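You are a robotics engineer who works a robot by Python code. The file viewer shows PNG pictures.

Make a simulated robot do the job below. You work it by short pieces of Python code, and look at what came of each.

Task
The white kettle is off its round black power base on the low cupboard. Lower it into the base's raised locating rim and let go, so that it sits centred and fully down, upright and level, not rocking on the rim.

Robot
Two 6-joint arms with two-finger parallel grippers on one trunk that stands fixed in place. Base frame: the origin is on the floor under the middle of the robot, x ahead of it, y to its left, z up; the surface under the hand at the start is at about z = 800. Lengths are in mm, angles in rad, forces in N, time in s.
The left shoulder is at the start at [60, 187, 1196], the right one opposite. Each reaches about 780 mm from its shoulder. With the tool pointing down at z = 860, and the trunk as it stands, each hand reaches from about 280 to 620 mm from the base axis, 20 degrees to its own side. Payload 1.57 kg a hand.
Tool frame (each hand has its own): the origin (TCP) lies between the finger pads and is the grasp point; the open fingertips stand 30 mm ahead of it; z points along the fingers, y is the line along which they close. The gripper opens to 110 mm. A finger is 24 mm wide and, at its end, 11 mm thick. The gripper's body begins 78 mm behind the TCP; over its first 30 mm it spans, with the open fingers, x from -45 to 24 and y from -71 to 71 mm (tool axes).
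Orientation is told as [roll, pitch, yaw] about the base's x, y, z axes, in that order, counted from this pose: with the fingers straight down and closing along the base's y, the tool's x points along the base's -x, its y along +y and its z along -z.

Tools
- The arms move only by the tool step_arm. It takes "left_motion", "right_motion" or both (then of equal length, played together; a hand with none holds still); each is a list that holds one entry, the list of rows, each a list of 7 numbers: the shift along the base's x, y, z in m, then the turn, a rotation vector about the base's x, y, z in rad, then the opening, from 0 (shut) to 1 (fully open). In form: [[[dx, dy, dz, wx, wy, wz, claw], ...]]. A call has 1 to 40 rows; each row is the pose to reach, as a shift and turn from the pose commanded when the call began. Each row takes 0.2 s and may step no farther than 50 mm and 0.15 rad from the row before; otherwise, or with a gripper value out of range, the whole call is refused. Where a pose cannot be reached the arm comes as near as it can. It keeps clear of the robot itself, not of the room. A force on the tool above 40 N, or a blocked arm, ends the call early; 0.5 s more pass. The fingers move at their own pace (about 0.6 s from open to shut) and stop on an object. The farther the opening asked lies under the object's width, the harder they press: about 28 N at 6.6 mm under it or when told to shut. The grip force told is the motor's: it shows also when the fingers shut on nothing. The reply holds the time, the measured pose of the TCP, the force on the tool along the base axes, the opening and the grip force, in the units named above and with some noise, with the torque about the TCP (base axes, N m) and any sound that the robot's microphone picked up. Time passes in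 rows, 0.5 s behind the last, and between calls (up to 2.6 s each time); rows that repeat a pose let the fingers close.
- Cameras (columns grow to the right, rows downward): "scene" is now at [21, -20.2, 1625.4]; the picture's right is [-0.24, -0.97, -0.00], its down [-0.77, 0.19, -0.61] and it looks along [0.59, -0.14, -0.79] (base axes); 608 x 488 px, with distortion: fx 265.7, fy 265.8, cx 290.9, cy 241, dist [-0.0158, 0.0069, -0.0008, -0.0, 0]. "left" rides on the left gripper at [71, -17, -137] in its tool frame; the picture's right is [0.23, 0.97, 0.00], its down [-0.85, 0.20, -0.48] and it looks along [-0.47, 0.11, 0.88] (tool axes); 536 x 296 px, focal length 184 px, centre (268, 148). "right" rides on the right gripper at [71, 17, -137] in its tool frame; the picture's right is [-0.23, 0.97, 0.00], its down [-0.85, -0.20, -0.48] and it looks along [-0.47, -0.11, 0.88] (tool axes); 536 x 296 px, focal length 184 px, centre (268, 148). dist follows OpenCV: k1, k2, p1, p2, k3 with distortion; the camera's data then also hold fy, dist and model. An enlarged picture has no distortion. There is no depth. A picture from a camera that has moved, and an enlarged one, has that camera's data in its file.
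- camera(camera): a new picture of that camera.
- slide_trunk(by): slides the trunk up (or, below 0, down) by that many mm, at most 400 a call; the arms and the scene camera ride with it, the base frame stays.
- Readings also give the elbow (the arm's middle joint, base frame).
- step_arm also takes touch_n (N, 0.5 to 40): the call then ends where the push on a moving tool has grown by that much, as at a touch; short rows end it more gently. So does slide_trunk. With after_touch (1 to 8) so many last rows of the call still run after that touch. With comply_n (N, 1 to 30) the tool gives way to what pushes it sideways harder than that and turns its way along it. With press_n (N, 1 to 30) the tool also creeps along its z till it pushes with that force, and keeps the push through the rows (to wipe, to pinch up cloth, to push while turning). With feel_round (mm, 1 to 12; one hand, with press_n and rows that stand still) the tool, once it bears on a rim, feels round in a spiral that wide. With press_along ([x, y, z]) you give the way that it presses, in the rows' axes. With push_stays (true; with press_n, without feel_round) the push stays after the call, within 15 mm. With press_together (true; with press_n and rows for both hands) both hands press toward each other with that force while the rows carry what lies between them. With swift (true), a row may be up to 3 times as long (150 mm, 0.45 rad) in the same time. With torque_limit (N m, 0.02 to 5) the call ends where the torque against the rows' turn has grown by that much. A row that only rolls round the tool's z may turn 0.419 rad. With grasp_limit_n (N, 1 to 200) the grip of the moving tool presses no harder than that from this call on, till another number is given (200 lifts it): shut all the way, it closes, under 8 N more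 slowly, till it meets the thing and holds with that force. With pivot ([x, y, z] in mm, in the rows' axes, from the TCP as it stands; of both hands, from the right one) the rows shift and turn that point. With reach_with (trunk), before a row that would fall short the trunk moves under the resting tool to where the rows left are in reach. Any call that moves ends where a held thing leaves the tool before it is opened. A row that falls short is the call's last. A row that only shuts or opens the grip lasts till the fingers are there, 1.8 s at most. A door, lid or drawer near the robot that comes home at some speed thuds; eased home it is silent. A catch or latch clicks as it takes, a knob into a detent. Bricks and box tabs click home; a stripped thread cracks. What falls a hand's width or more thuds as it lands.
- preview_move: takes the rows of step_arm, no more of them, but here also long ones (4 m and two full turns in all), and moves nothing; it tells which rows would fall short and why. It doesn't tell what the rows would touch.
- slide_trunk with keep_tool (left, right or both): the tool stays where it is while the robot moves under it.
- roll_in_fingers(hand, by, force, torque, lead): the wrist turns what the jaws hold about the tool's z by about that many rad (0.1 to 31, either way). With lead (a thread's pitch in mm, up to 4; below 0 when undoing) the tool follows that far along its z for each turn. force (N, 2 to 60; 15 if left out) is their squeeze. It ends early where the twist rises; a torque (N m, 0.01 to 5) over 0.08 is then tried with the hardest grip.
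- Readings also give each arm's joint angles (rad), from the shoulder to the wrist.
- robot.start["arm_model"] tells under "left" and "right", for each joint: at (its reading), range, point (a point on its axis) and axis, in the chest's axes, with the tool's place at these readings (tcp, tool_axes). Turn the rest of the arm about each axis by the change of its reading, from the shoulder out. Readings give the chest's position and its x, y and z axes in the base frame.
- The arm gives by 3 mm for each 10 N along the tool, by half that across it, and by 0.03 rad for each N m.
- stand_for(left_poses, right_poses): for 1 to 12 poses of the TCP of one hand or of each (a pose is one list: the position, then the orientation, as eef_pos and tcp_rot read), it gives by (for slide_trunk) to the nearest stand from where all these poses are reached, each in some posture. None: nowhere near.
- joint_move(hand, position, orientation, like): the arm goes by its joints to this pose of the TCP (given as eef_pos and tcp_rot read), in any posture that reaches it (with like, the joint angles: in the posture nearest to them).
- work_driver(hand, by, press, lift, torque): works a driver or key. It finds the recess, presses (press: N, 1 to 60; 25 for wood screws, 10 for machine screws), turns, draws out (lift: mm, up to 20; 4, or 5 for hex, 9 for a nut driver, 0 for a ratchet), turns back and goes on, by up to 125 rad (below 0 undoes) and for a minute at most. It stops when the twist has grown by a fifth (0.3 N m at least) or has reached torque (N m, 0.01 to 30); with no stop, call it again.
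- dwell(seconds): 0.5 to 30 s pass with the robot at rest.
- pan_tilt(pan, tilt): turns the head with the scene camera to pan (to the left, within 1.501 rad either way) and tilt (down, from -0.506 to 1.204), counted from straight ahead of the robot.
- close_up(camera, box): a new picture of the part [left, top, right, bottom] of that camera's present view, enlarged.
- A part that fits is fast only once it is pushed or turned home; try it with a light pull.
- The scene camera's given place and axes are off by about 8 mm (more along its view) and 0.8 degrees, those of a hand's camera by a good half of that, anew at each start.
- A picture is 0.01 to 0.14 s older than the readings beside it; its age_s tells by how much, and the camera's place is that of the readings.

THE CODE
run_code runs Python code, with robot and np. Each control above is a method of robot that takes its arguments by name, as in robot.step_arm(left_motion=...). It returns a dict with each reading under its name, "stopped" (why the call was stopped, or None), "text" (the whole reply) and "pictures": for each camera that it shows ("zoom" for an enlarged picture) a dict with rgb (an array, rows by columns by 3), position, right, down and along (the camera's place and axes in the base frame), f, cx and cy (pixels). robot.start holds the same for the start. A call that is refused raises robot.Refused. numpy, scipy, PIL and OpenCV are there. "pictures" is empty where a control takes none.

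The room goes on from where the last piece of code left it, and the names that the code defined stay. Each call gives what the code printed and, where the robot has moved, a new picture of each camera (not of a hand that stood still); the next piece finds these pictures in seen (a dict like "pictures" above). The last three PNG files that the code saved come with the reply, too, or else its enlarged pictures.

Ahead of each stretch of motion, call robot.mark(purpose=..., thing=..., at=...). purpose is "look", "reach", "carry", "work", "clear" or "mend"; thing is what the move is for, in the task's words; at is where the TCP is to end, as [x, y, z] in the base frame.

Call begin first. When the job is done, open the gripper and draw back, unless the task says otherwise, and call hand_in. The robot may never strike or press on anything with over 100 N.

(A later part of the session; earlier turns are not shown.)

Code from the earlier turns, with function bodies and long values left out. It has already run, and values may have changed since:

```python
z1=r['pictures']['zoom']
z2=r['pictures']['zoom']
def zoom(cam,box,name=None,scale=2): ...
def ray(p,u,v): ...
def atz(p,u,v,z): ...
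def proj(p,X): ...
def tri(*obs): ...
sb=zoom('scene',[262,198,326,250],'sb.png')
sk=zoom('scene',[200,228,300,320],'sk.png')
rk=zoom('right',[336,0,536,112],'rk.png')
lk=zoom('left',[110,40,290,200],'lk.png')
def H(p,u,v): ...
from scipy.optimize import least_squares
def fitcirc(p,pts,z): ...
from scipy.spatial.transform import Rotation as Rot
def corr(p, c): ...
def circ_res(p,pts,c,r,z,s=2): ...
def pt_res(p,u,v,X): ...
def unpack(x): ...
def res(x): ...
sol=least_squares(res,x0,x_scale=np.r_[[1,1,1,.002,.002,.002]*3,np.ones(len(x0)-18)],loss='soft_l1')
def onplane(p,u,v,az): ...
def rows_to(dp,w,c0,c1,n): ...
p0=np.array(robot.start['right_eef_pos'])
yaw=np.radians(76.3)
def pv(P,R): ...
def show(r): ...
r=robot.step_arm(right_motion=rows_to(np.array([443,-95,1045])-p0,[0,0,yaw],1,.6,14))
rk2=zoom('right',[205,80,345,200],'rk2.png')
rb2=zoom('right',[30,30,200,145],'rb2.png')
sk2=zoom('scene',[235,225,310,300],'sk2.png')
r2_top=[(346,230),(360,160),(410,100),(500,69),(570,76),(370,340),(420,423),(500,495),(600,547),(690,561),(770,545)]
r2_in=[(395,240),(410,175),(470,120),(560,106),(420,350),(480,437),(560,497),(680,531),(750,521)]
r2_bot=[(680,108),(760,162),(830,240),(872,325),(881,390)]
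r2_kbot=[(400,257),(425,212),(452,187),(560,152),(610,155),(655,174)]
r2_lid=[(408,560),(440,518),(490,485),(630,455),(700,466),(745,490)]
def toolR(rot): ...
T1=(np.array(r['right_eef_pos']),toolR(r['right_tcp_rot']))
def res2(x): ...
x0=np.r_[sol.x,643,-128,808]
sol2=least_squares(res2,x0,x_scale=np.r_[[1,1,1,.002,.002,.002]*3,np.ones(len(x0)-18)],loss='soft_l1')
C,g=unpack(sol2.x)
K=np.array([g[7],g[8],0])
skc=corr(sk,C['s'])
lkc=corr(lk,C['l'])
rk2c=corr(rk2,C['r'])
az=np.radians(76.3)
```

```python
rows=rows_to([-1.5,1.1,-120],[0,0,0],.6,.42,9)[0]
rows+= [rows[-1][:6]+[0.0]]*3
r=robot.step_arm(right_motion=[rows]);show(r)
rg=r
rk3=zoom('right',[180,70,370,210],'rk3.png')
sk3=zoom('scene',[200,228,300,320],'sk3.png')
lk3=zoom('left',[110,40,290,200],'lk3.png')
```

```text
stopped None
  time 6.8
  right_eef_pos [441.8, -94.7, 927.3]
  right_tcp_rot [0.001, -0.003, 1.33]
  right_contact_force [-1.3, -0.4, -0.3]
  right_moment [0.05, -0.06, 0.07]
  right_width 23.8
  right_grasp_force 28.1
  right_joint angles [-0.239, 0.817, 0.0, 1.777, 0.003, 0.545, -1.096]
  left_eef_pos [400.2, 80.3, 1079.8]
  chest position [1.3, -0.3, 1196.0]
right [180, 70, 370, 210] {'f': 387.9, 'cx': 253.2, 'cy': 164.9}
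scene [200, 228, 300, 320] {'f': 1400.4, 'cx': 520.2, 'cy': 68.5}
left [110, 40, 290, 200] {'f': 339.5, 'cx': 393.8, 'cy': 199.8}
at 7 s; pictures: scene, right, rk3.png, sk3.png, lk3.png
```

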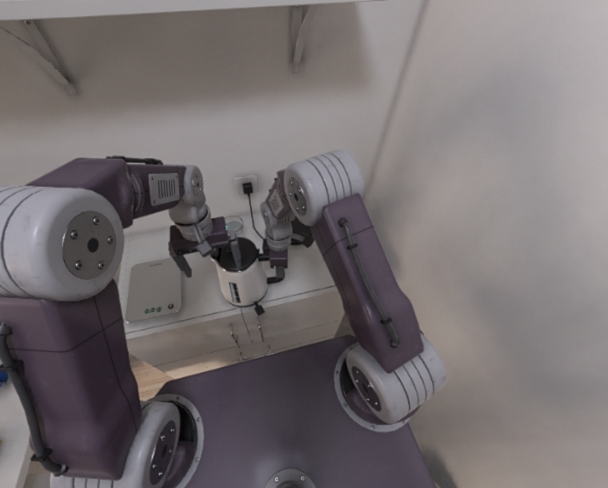

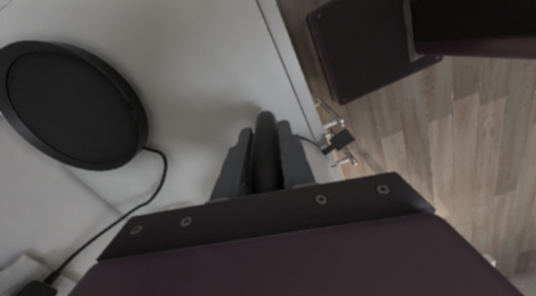

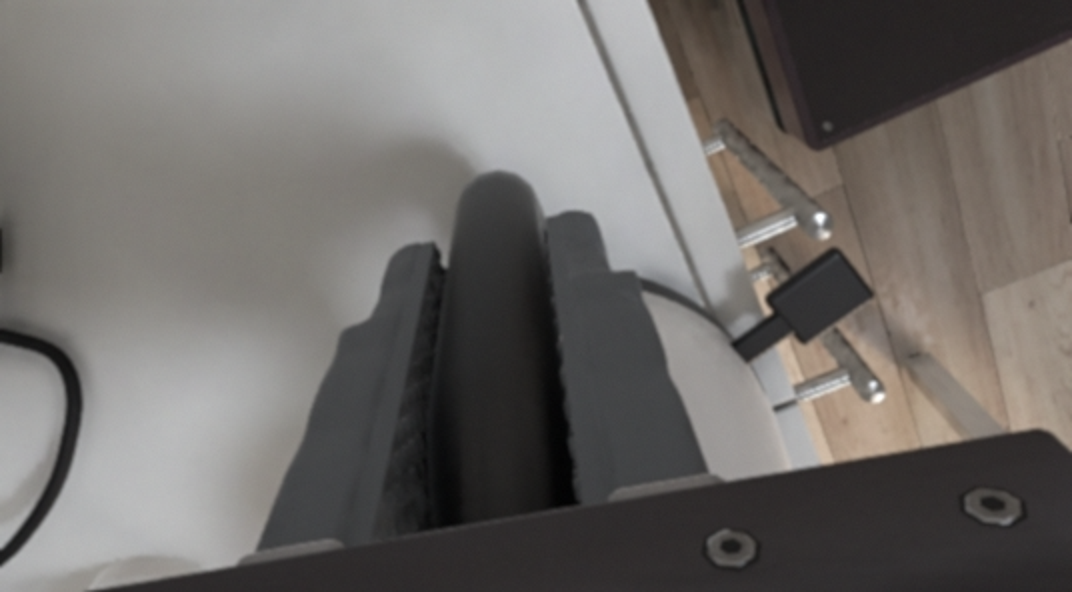

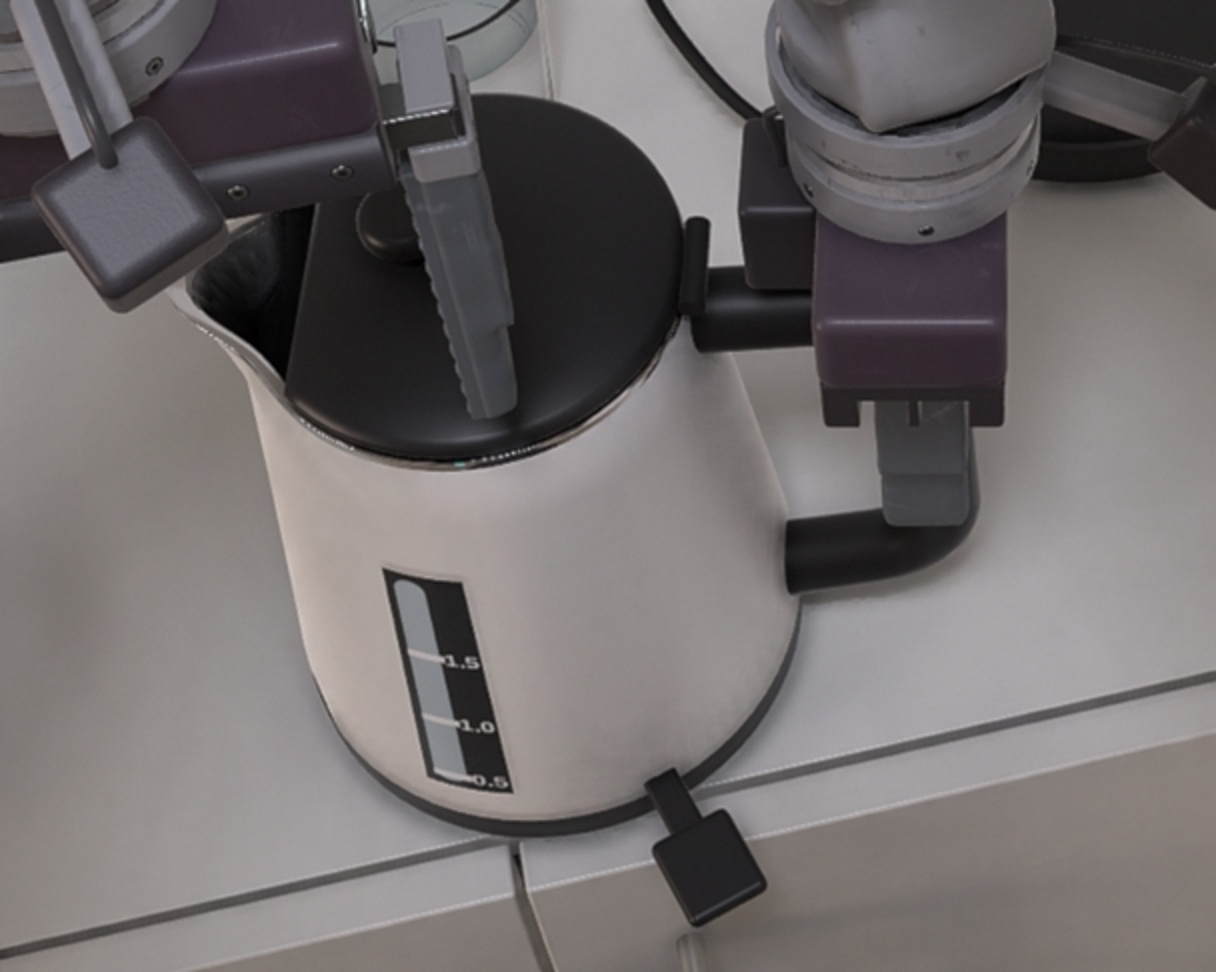

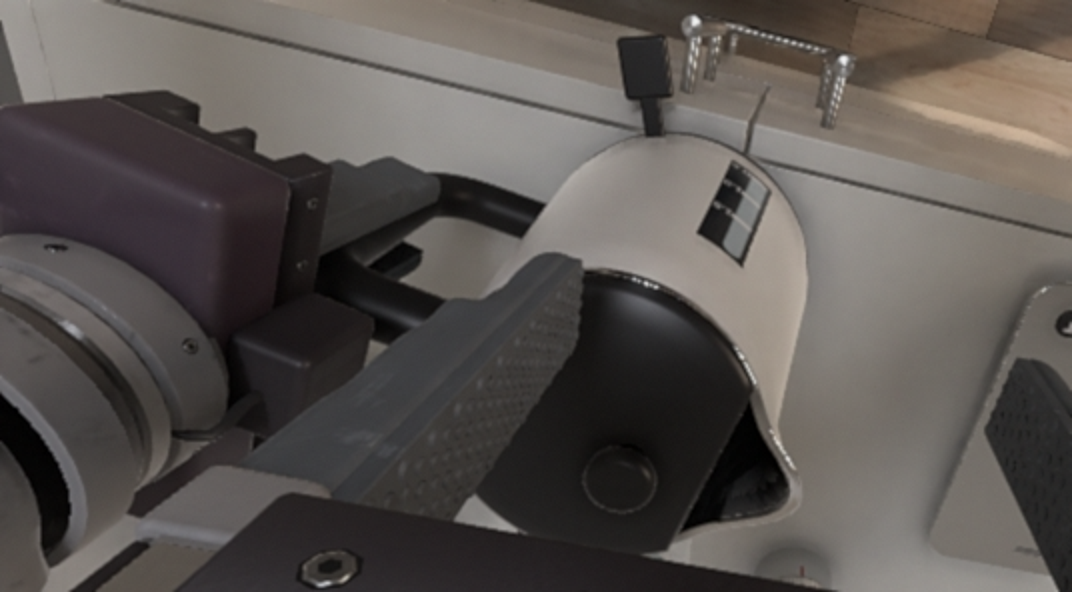

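```python
rb3=zoom('right',[0,30,200,180],'rb3.png')
robot.mark(purpose='carry',thing='white kettle',at=[562,-207,940])
rows=rows_to([0,0,28],[0,0,0],0,0,6)[0]
rows+=[rows[-1]]*2
r=robot.step_arm(right_motion=[rows]);print(r['text'])
rl=r
rk4=zoom('right',[180,70,370,210],'rk4.png')
sk4=zoom('scene',[200,228,300,320],'sk4.png')
lk4=zoom('left',[110,40,290,200],'lk4.png')
```

```text
right [0, 30, 200, 180] {'f': 362.1, 'cx': 528.9, 'cy': 232.9}
time: 8.5
left_eef_pos: [400.7, 80.5, 1079.7]
left_tcp_rot: [0.001, 0.001, 0.001]
left_contact_force: [1.0, -0.7, -1.7]
left_mean force: [0.19, 0.16, 0.12]
left_moment: [0.01, 0.0, 0.0]
left_width: 110.2
left_grasp_force: 0.1
left_joint angles: [-0.307, 0.37, 0.0, 1.857, 0.0, 0.915, 0.307]
left_elbow: [189.3, 144.9, 1452.5]
right_eef_pos: [441.2, -93.7, 954.9]
right_tcp_rot: [0.004, 0.001, 1.334]
right_contact_force: [0.1, 0.7, -7.4]
right_mean force: [0.43, 1.23, -8.26]
right_moment: [-0.28, 0.1, 0.03]
right_width: 23.8
right_grasp_force: 28.1
right_joint angles: [-0.243, 0.744, 0.0, 1.778, -0.002, 0.62, -1.089]
right_elbow: [271.4, -136.1, 1386.5]
right joints allow a turn about the tool's z of: [4.014, -1.92]
trunk travel left (down, up): [-724.0, 266.0]
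chest position: [2.7, 0.7, 1195.9]
chest axes: [[1.0, 0.0, -0.0023], [0.0, 1.0, -0.0001], [0.0023, 0.0001, 1.0]]
head pan, tilt: [-0.241, 0.916]
right [180, 70, 370, 210] {'f': 387.9, 'cx': 253.2, 'cy': 164.9}
scene [200, 228, 300, 320] {'f': 1400.4, 'cx': 520.2, 'cy': 68.5}
left [110, 40, 290, 200] {'f': 339.5, 'cx': 393.8, 'cy': 199.8}
at 9 s; pictures: scene, right, rk4.png, sk4.png, lk4.png
```

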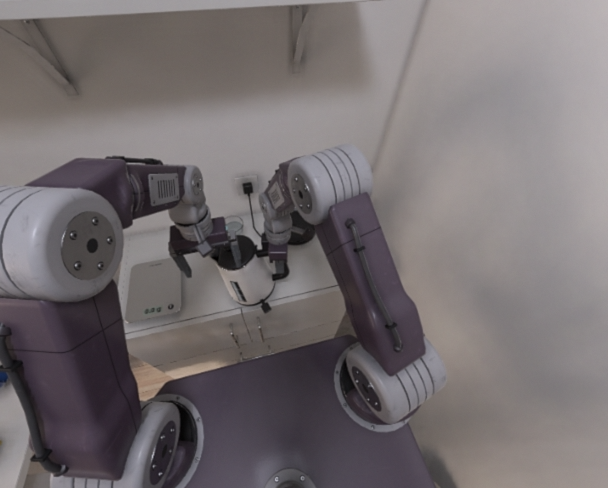

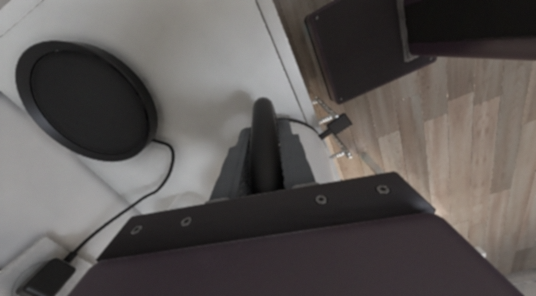

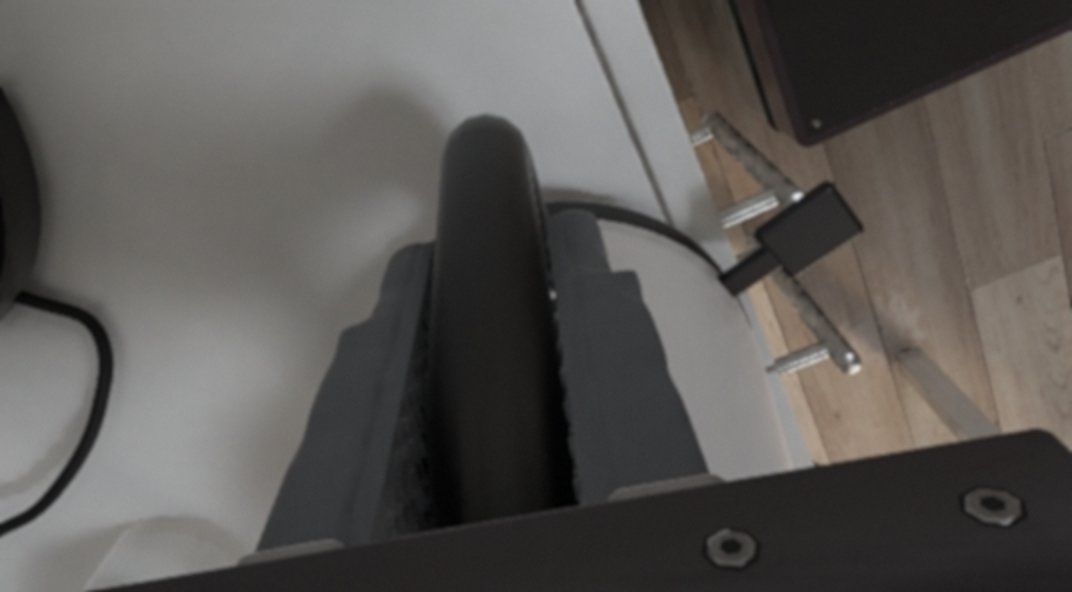

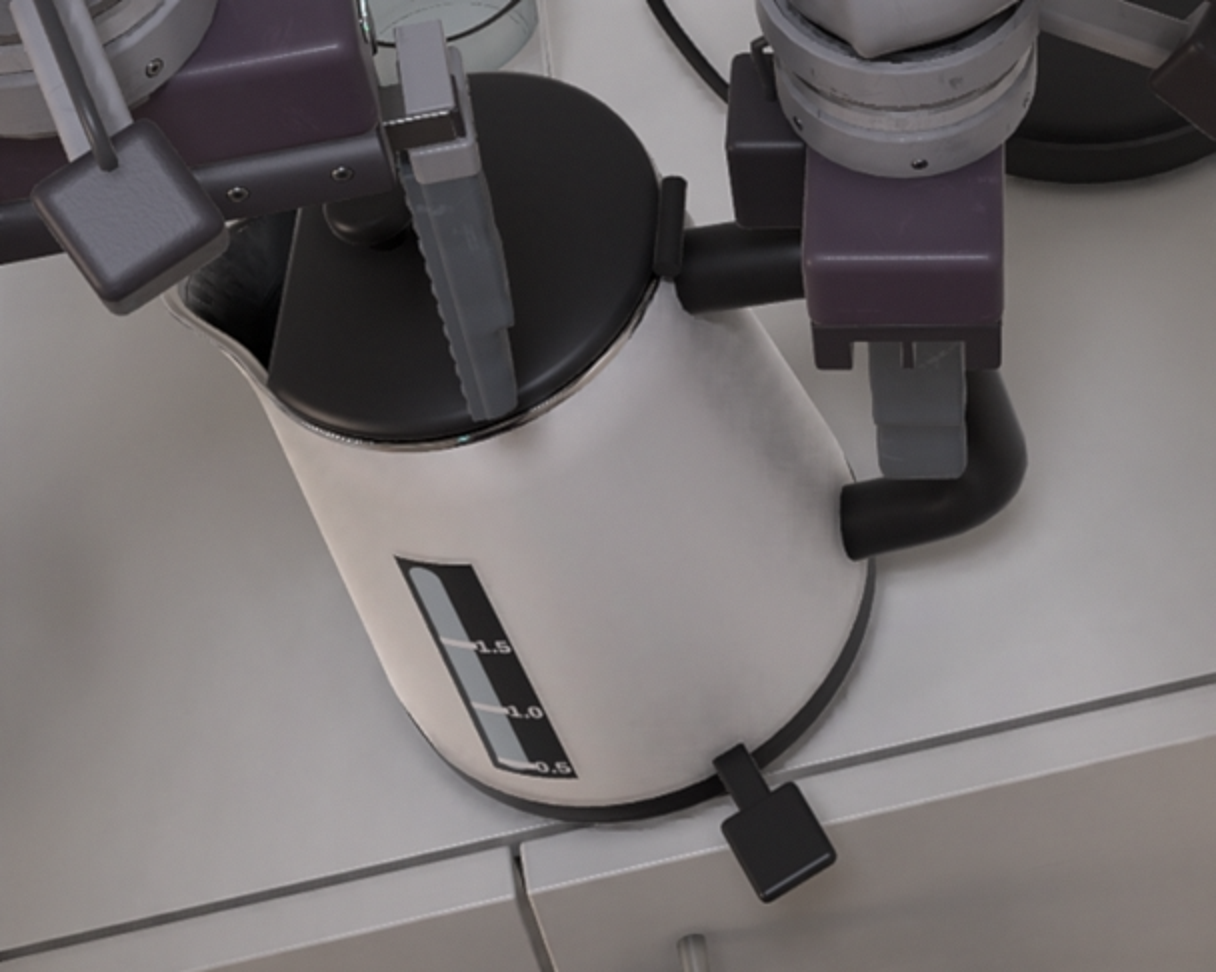

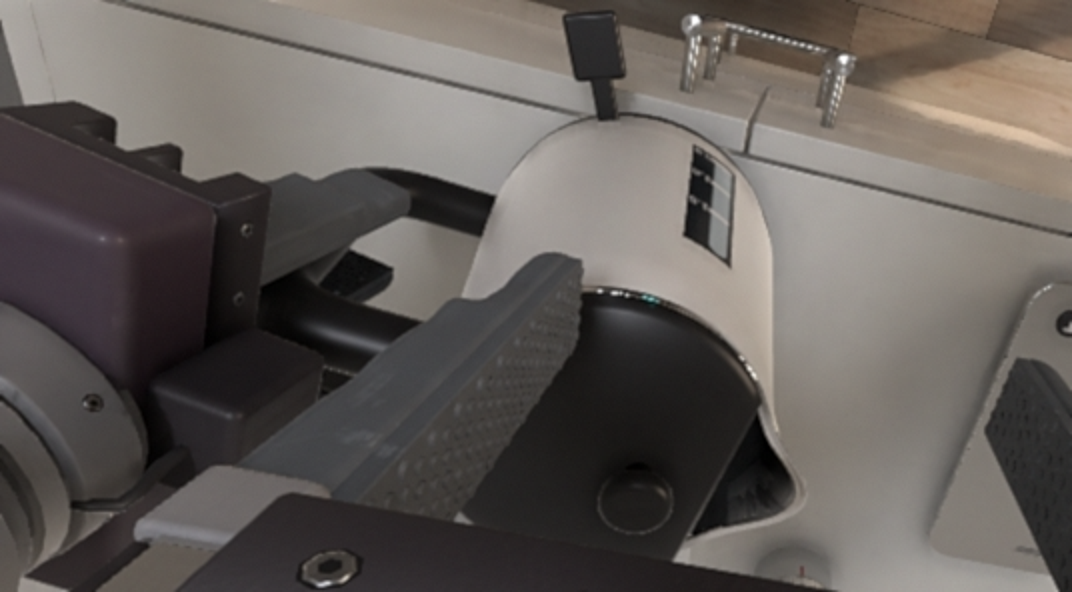

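```python
S=lambda p:corr(p,C['s']);Rr=lambda p:corr(p,C['r']);L=lambda p:corr(p,C['l'])
feat={'gTL':([H(S(sk3),384,568),H(L(lk3),742,266)],[H(S(sk4),395,556),H(L(lk4),731,266)]),
'gTR':([H(S(sk3),462,582),H(L(lk3),697,231)],[H(S(sk4),471,565),H(L(lk4),683,235)]),
'gBL':([H(S(sk3),428,778),H(L(lk3),771,190)],[H(S(sk4),494,770),H(L(lk4),735,172)]),
'gBR':([H(S(sk3),513,793),H(L(lk3),732,159)],[H(S(sk4),578,778),H(L(lk4),694,144)]),
'lever':([H(S(sk3),662,777),H(L(lk3),653,135),H(Rr(rk3),739,353)],[H(S(sk4),729,752),H(L(lk4),607,119),H(Rr(rk4),726,286)]),
'hingeN':([H(S(sk3),692,308)],[H(S(sk4),667,269)]),
'lidc':([H(S(sk3),286,388),H(L(lk3),751,398)],[H(S(sk4),267,381),H(L(lk4),759,408)])}
F0={}
for k,(a,b) in feat.items():
    if len(a)>1: F0[k]=tri(*a)[0];print(k,tri(*a),tri(*b))
F0['hingeN']=atz(S(sk3),346,154,1001.4)
e=-np.array([np.cos(az),np.sin(az),0]); n=np.cross(e,[0,0,1.]); ez=np.array([0,0,1.])
Tg=np.array(rg['right_eef_pos']);Tl=np.array(rl['right_eef_pos'])
def rr(x):
    R=Rot.from_rotvec(x[3:]);out=[]
    for k,(a,b) in feat.items():
        X=R.apply(F0[k]-Tg)+Tg+x[:3]
        for (p,u,v),(q,u2,v2) in zip(a,b):
            out.append(((proj(q,X)[0]-[u2,v2])-(proj(p,F0[k])[0]-[u,v]))*np.linalg.norm(X-p['position'])/p['f'])
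    return np.concatenate(out)
s=least_squares(rr,np.zeros(6),x_scale=[1,1,1,.01,.01,.01]);x=s.x;print(x,np.degrees(x[3:]@n),np.degrees(x[3:]@e),np.degrees(x[5]),np.abs(s.fun).max())
R=Rot.from_rotvec(x[3:])
pvt=least_squares(lambda y:(R.apply(y[0]*e+y[1]*ez)+Tg+x[:3])-(y[0]*e+y[1]*ez+Tl),[0,0]).x;print('pivot rel TCP (out,up)',pvt)
mv=lambda X:R.apply(X-Tg)+Tg+x[:3]
edge=mv(K+ez*g[0]-77*e);print('edge',edge)
for rc,zc in [(0,880),(5,890),(10,900)]:
    com=mv(K+ez*zc+rc*e);a=-(com-Tl)@e;b=-(edge-Tl)@e
    print(rc,zc,a,b,'W',(8.26*b-297-1.3*(Tl[2]-edge[2]))/(b-a))
for k in F0: print(k,np.linalg.norm((F0[k]-K)[:2]),F0[k][2])
# wall radius from silhouettes
def sil(p,u,v):
    o,d=ray(p,u/2,v/2);t=((K-o)[:2]@d[:2])/(d[:2]@d[:2]);X=o+t*d;return np.array([np.linalg.norm((X-K)[:2]),X[2]]).round(1)
print([sil(S(sk3),u,v) for u,v in [(733,360),(755,430),(775,485),(786,520),(801,610),(250,400),(270,500),(290,600),(305,660)]])
print([sil(Rr(rk),u,v) for u,v in [(300,490),(400,504),(500,517),(600,530),(690,543)]])
print([sil(L(lk3),u,v) for u,v in [(807,260),(803,320),(793,370),(781,425)]])
```

```text
gTL (array([414.5,  61.5, 948.3]), array([1.4, 1.4])) (array([409.9,  56.9, 962.4]), array([1.3, 1.3]))
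gTR (array([404.5,  41.6, 949.3]), array([1.4, 1.4])) (array([402.1,  37.5, 962.9]), array([1.1, 1.1]))
gBL (array([404.6,  68.5, 839.4]), array([1.2, 1.2])) (array([395.6,  48. , 854.7]), array([1.1, 1.1]))
gBR (array([394. ,  44.8, 838.4]), array([1.4, 1.4])) (array([387.4,  24.9, 853.6]), array([1.5, 1.5]))
lever (array([394.2,   0.6, 824.7]), array([1.3, 1.3, 0.3])) (array([388.6, -20.7, 843. ]), array([1.7, 2.1, 0.7]))
lidc (array([451. ,  75.6, 988.8]), array([0.7, 0.7])) (array([ 444.6,   78. , 1004.6]), array([0.4, 0.4]))
[-0.488 -4.959 31.643 -0.146  0.039  0.017] 8.635412480661827 -0.21055313812005544 0.951230340248521 2.0031964939943485
pivot rel TCP (out,up) [-24.786  40.073]
edge [479.631  73.493 807.938]
0 880 106.74091671504702 171.538196690201 W 14.334772592606829
5 890 103.29998055766387 171.538196690201 W 13.611936620078426
10 900 99.85904440028075 171.538196690201 W 12.958499694672408
gTL 67.86013094245618 948.3
gTR 68.41434571390502 949.3
gBL 79.98435999889054 839.4
gBR 79.38946195781962 838.4
lever 79.30406020457642 824.7
lidc 56.133155304719054 988.8
hingeN 62.662269968459725 1001.4
[array([ 66.6, 936.1]), array([ 70.2, 897. ]), array([ 74.1, 864.1]), array([ 76.2, 842.2]), array([ 77.5, 781.4]), array([ 64.7, 980.3]), array([ 69.8, 932. ]), array([ 75.4, 878.9]), array([ 78.3, 843.5])]
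[array([ 79. , 840.8]), array([ 72.7, 891.3]), array([ 67.5, 930.7]), array([ 63.4, 962.6]), array([ 60.6, 986.7])]
[array([ 81.4, 810.2]), array([ 77.5, 901. ]), array([ 72.4, 950.9]), array([ 67.8, 993.4])]
at 9 s; pictures: none, as the robot has not moved
```

```python
d=26*e-28*ez
robot.mark(purpose='mend',thing='white kettle (set flat to grip anew)',at=[float(v) for v in Tl+d])
rows=rows_to(d,[0,0,0],0,0,7)[0]
rows+=[rows[-1]]
r=robot.step_arm(right_motion=[rows]);show(r)
if r['stopped'] is None:
    sk5=zoom('scene',[200,228,300,320],'sk5.png')
    rk5=zoom('right',[180,70,370,210],'rk5.png')
    lk5=zoom('left',[110,40,290,200],'lk5.png')
```

```text
stopped None
  time 10.2
  right_eef_pos [435.1, -120.7, 927.3]
  right_tcp_rot [0.0, -0.014, 1.334]
  right_contact_force [-1.4, -1.7, 0.8]
  right_moment [0.26, -0.12, 0.1]
  right_width 23.8
  right_grasp_force 28.4
  right_joint angles [-0.171, 0.791, 0.0, 1.841, 0.023, 0.504, -1.183]
  left_eef_pos [400.0, 80.0, 1079.8]
  chest position [1.3, -0.9, 1195.2]
scene [200, 228, 300, 320] {'f': 1400.4, 'cx': 520.2, 'cy': 68.5}
right [180, 70, 370, 210] {'f': 387.9, 'cx': 253.2, 'cy': 164.9}
left [110, 40, 290, 200] {'f': 339.5, 'cx': 393.8, 'cy': 199.8}
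at 10 s; pictures: scene, right, sk5.png, rk5.png, lk5.png
```

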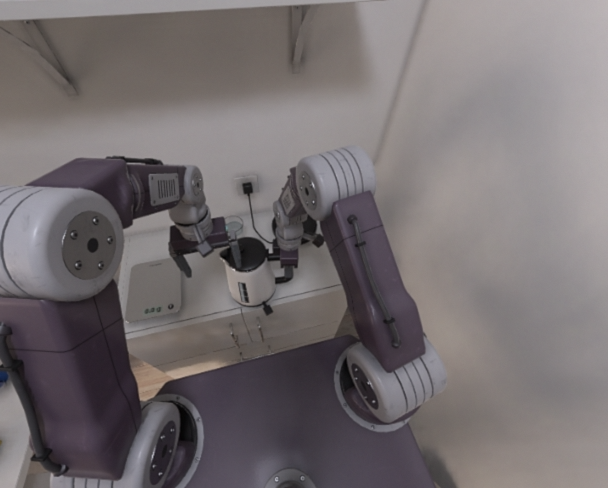

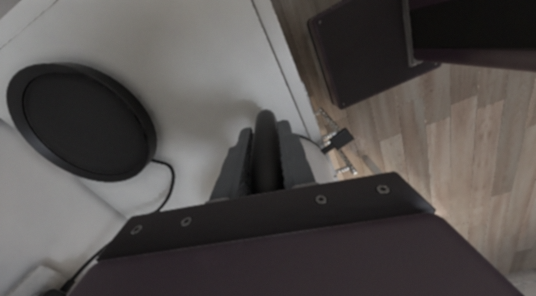

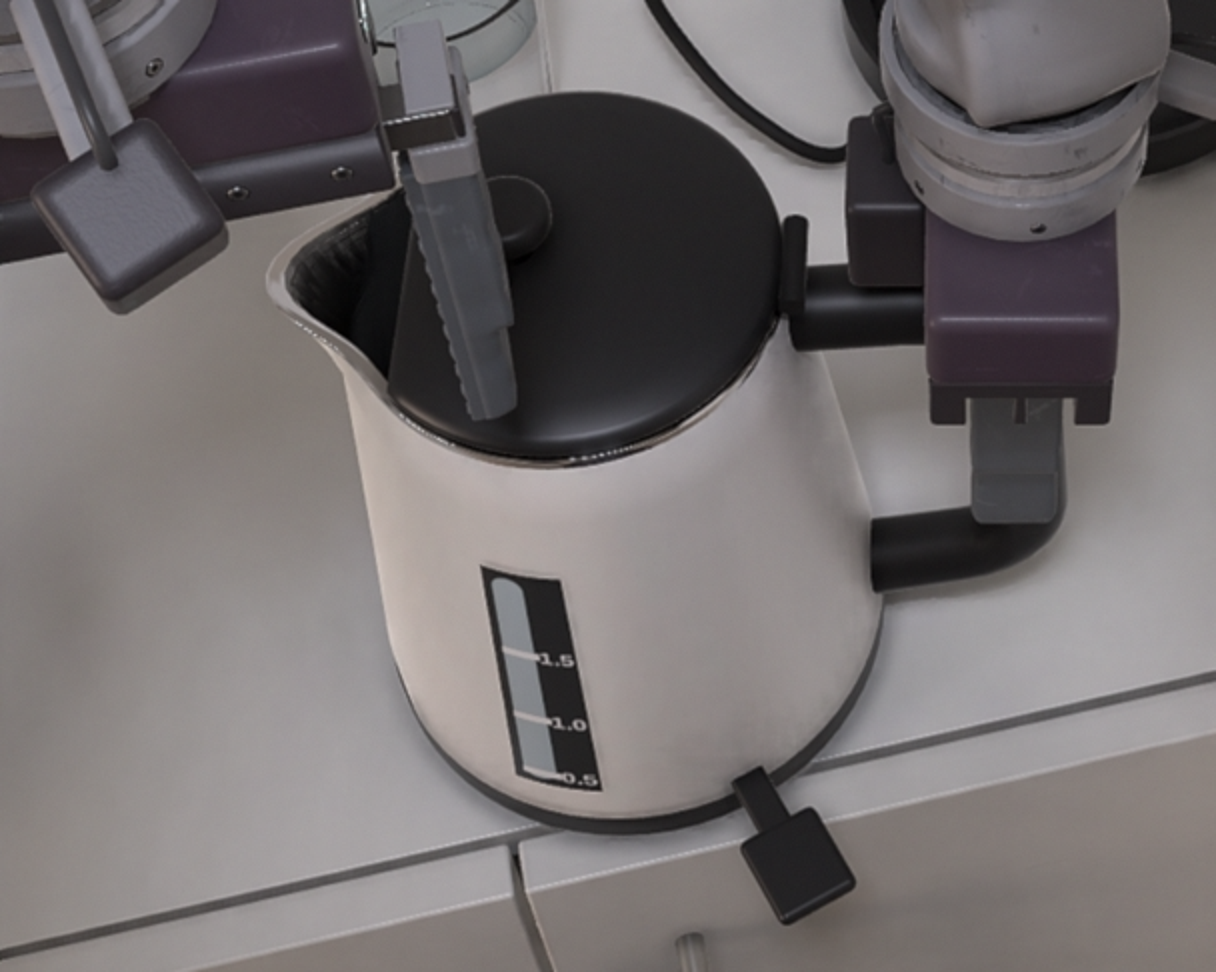

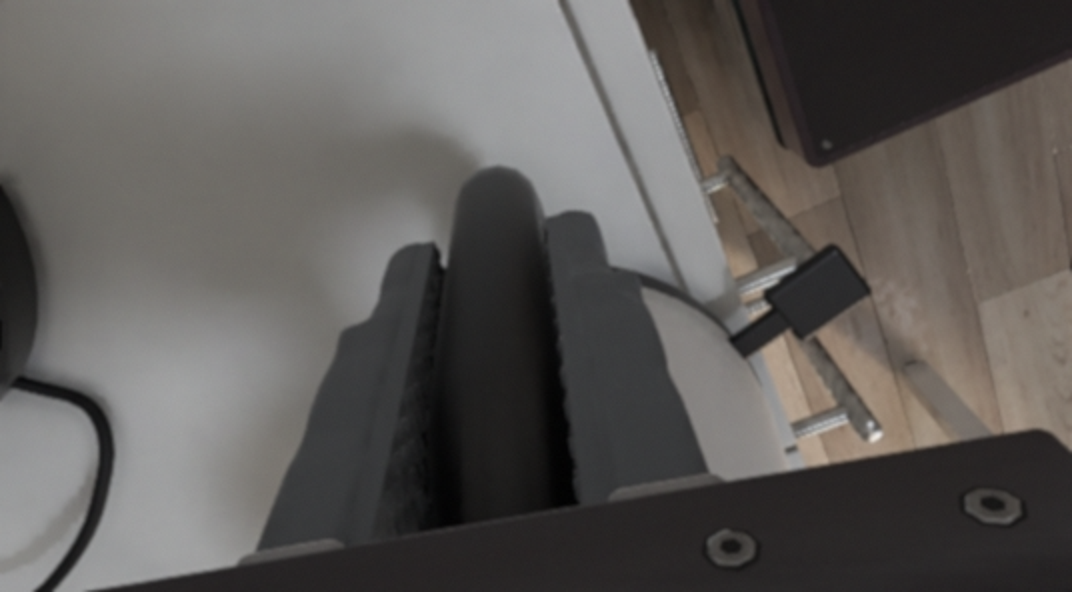

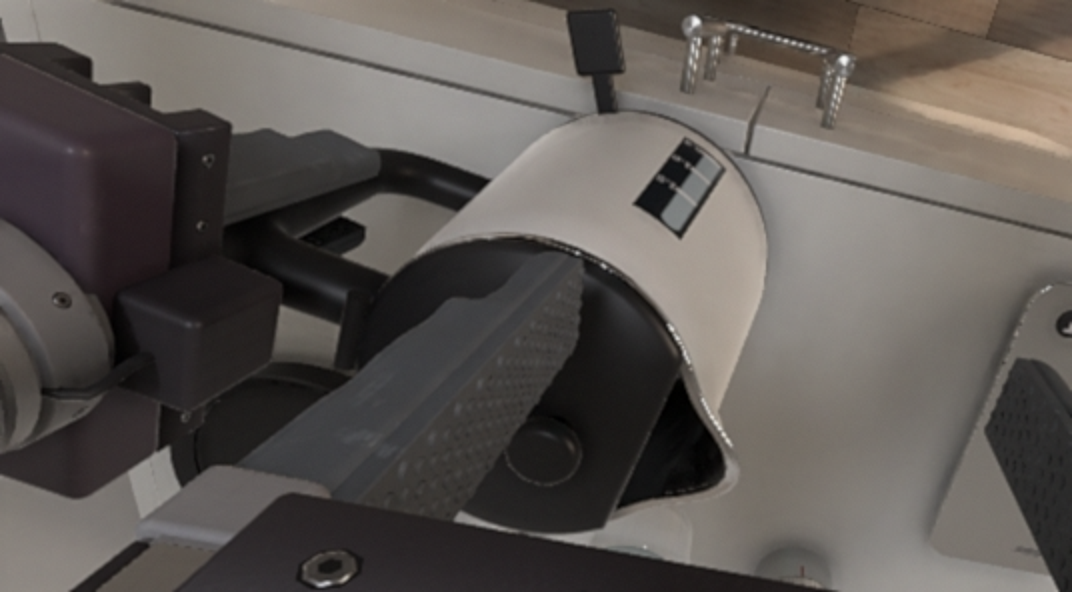

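```python
def fitmove(obs,free=None,ref=None):
    def rr(x):
        R=Rot.from_rotvec(x[3:]);out=[]
        for k,b in obs.items():
            X=R.apply(F0[k]-K0b)+K0b+x[:3]
            for (p,u,v),o in zip(feat[k][0],b):
                if o is None: continue
                q,u2,v2=o
                out.append(((proj(q,X)[0]-[u2,v2])-(proj(p,F0[k])[0]-[u,v]))*np.linalg.norm(X-p['position'])/p['f'])
        if free is not None: out.append(x*(1-np.array(free))*np.array([100,100,100,1e4,1e4,1e4]))
        return np.concatenate(out)
    s=least_squares(rr,np.zeros(6),x_scale=[1,1,1,.01,.01,.01]);return s.x,np.abs(s.fun).max()
K0b=K+ez*g[0]
obs5={'gTL':[H(S(sk5),481,566),H(L(lk5),681,239)],'gTR':[H(S(sk5),560,580),H(L(lk5),635,204)],'gBL':[H(S(sk5),517,775),H(L(lk5),726,167)],'gBR':[H(S(sk5),603,791),H(L(lk5),686,137)],
'lever':[H(S(sk5),748,774),H(L(lk5),607,112),H(Rr(rk5),737,349)],'hingeN':[H(S(sk5),792,305)],'lidc':[H(S(sk5),388,385),H(L(lk5),681,370)]}
x5,m=fitmove(obs5,[1,1,0,0,0,1]);print(x5,m,fitmove(obs5))
K1=K+x5[:3]; az1=az+x5[5]; e1=-np.array([np.cos(az1),np.sin(az1),0]);n1=np.cross(e1,ez)
Tc=Tg+26*e
print('now r,lat',(Tc-K1)@e1,(Tc-K1)@n1)
th=np.radians(8)
r_tcp=70.3+12*np.cos(th)+30*np.sin(th); print('r_tcp at touch',r_tcp)
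d=(r_tcp+4-(Tc-K1)@e1)*e1+(932-Tc[2])*ez; print(d)
robot.mark(purpose='mend',thing='white kettle (grip the handle close to the body)',at=[float(v) for v in Tc+d-4*e1])
rows=[[0,0,0,0,0,0,.3]]*2+rows_to(d,-n1*th,.3,.3,6)[0]
r=robot.step_arm(right_motion=[rows]);show(r)
sk6=zoom('scene',[235,235,300,295],'sk6.png')
rk6=zoom('right',[180,70,370,210],'rk6.png')
lk6=zoom('left',[130,60,220,140],'lk6.png')
```

```text
[ -6.481 -25.874   0.      0.      0.     -0.003] 1.9551781516334479 (array([ -6.837, -25.023,   0.542,   0.005,   0.002,   0.004]), np.float64(1.7289374903533634))
now r,lat 120.32285853870046 -0.651515249540041
r_tcp at touch 86.35840985370079
[ 7.176 29.092  4.7  ]
stopped None
  time 13.0
  right_eef_pos [443.1, -90.5, 931.2]
  right_tcp_rot [0.003, -0.137, 1.329]
  right_contact_force [0.8, 0.7, 0.3]
  right_moment [0.01, 0.03, 0.02]
  right_width 33.0
  right_grasp_force 0.0
  right_joint angles [-0.171, 0.787, 0.0, 1.836, 0.276, 0.482, -1.401]
  left_eef_pos [400.3, 80.3, 1079.8]
  chest position [1.6, -0.5, 1195.1]
scene [235, 235, 300, 295] {'f': 2149.1, 'cx': 493.4, 'cy': 48.8}
right [180, 70, 370, 210] {'f': 387.9, 'cx': 253.2, 'cy': 164.9}
left [130, 60, 220, 140] {'f': 678.9, 'cx': 612.1, 'cy': 325.6}
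at 13 s; pictures: scene, right, sk6.png, rk6.png, lk6.png
```

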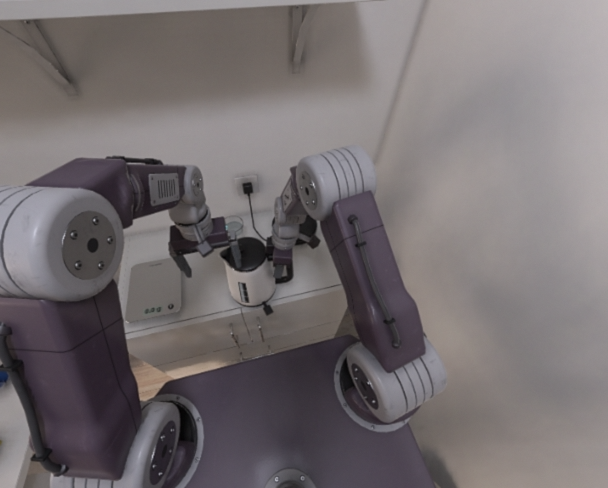

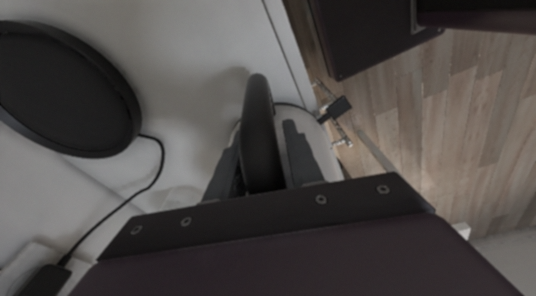

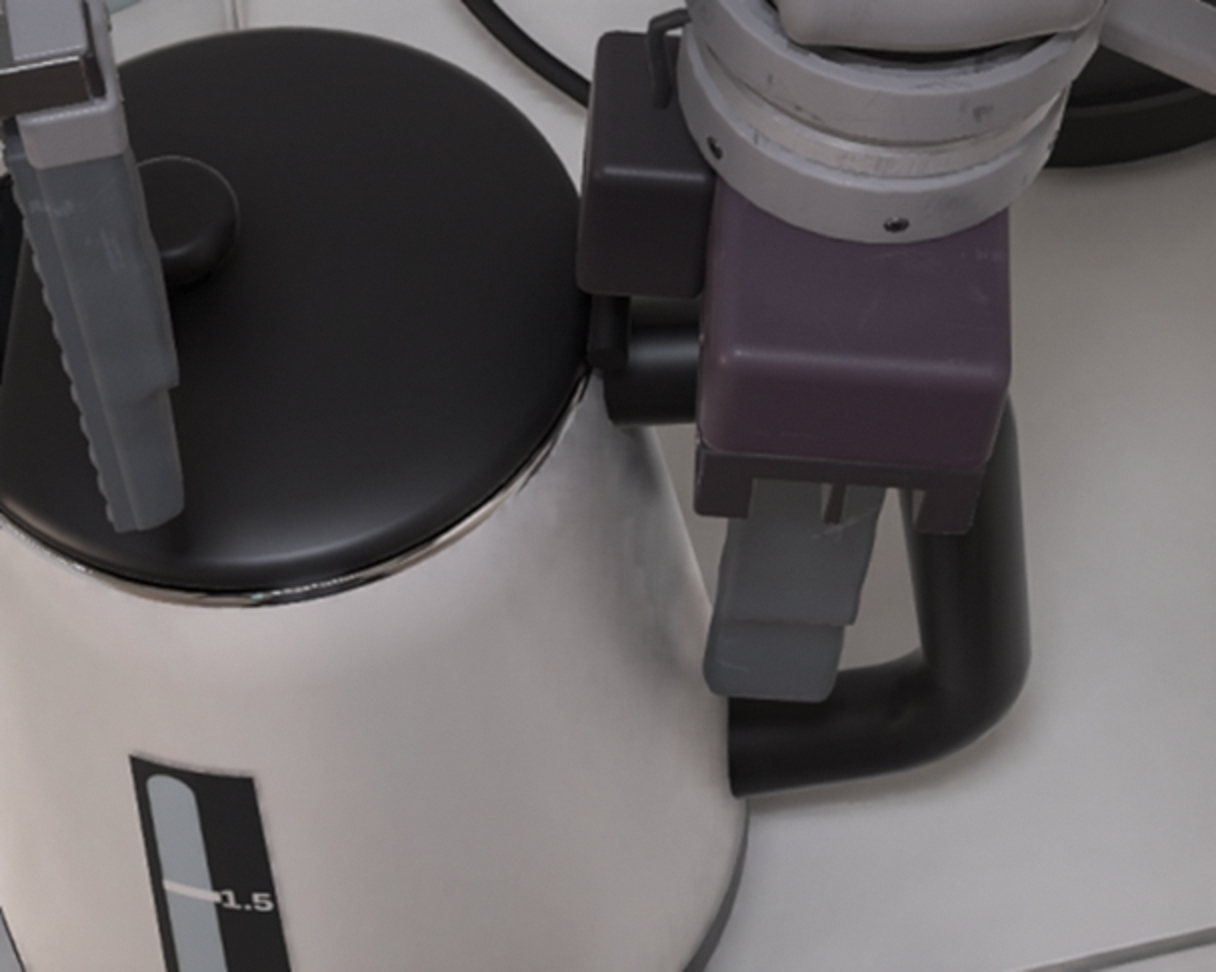

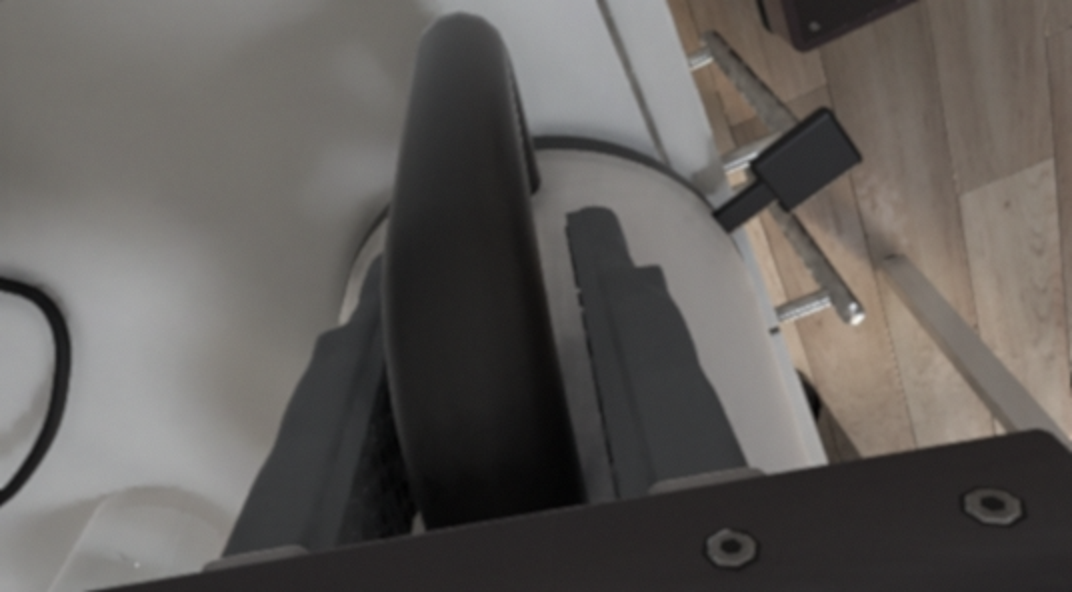

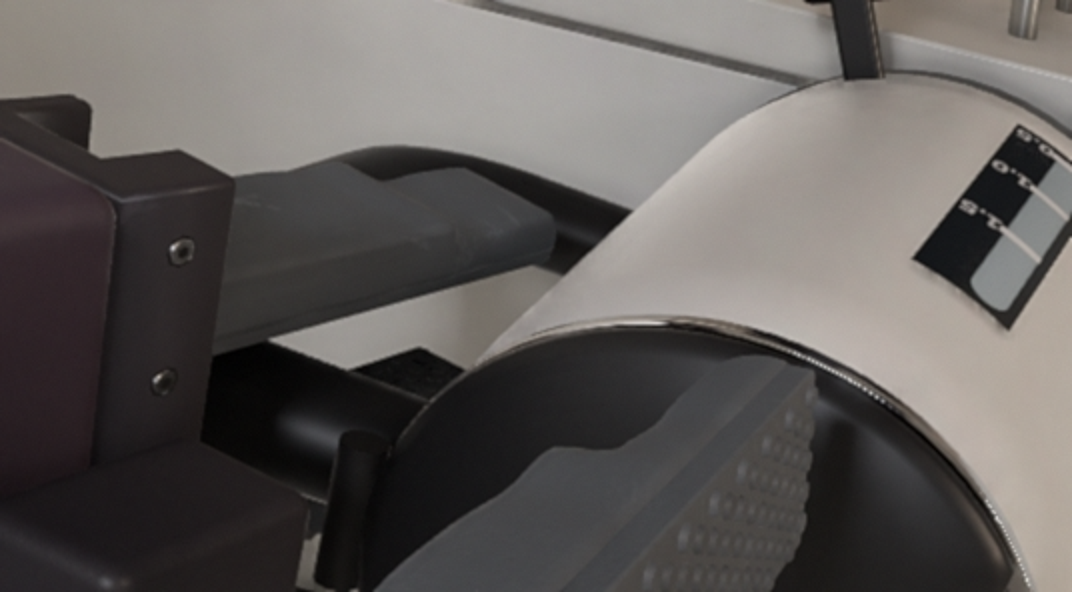

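```python
X,_=tri(H(S(sk6),708,684),H(L(lk6),549,258));print(X,_,(X-K1)@e1,(X-K1)@n1)
gap=(X-K1)@e1-70.0;print('gap',gap)
gap=float(np.clip(gap,5,8))+0.5
rows=[[*map(float,-e1*gap*i/4/1000),0,0,0,.3] for i in (1,2,3,4)]
r=robot.step_arm(right_motion=[rows],touch_n=3);show(r)
r=robot.step_arm(right_motion=[[[0,0,0,0,0,0,0.]]*2]);show(r);rg2=r
sk7=zoom('scene',[200,228,300,320],'sk7.png')
rk7=zoom('right',[180,70,370,210],'rk7.png')
lk7=zoom('left',[110,40,290,200])
lk7b=zoom('left',[130,60,220,140],'lk7b.png')
```

```text
[428.  -71.4 899.5] [1.3 1.3] 75.0060124169059 18.39808626193664
gap 5.006012416905904
stopped None
  time 14.2
  right_eef_pos [443.8, -84.2, 930.8]
  right_tcp_rot [0.004, -0.138, 1.329]
  right_contact_force [-0.4, 0.0, -0.3]
  right_moment [0.05, 0.0, 0.0]
  right_width 33.0
  right_grasp_force 0.0
  right_joint angles [-0.185, 0.792, 0.0, 1.826, 0.274, 0.485, -1.384]
  left_eef_pos [400.3, 80.4, 1079.8]
  chest position [1.6, -0.5, 1195.1]
stopped None
  time 14.9
  right_eef_pos [443.7, -84.0, 930.9]
  right_tcp_rot [0.005, -0.138, 1.331]
  right_contact_force [-0.8, -0.3, 0.0]
  right_moment [0.02, 0.0, 0.06]
  right_width 24.0
  right_grasp_force 28.1
  right_joint angles [-0.185, 0.792, 0.0, 1.824, 0.274, 0.487, -1.388]
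  left_eef_pos [400.3, 80.3, 1079.8]
  chest position [1.5, -0.5, 1195.1]
scene [200, 228, 300, 320] {'f': 1400.4, 'cx': 520.2, 'cy': 68.5}
right [180, 70, 370, 210] {'f': 387.9, 'cx': 253.2, 'cy': 164.9}
left [110, 40, 290, 200] {'f': 339.5, 'cx': 393.8, 'cy': 199.8}
left [130, 60, 220, 140] {'f': 678.9, 'cx': 612.1, 'cy': 325.6}
at 15 s; pictures: scene, right, sk7.png, rk7.png, lk7b.png
```

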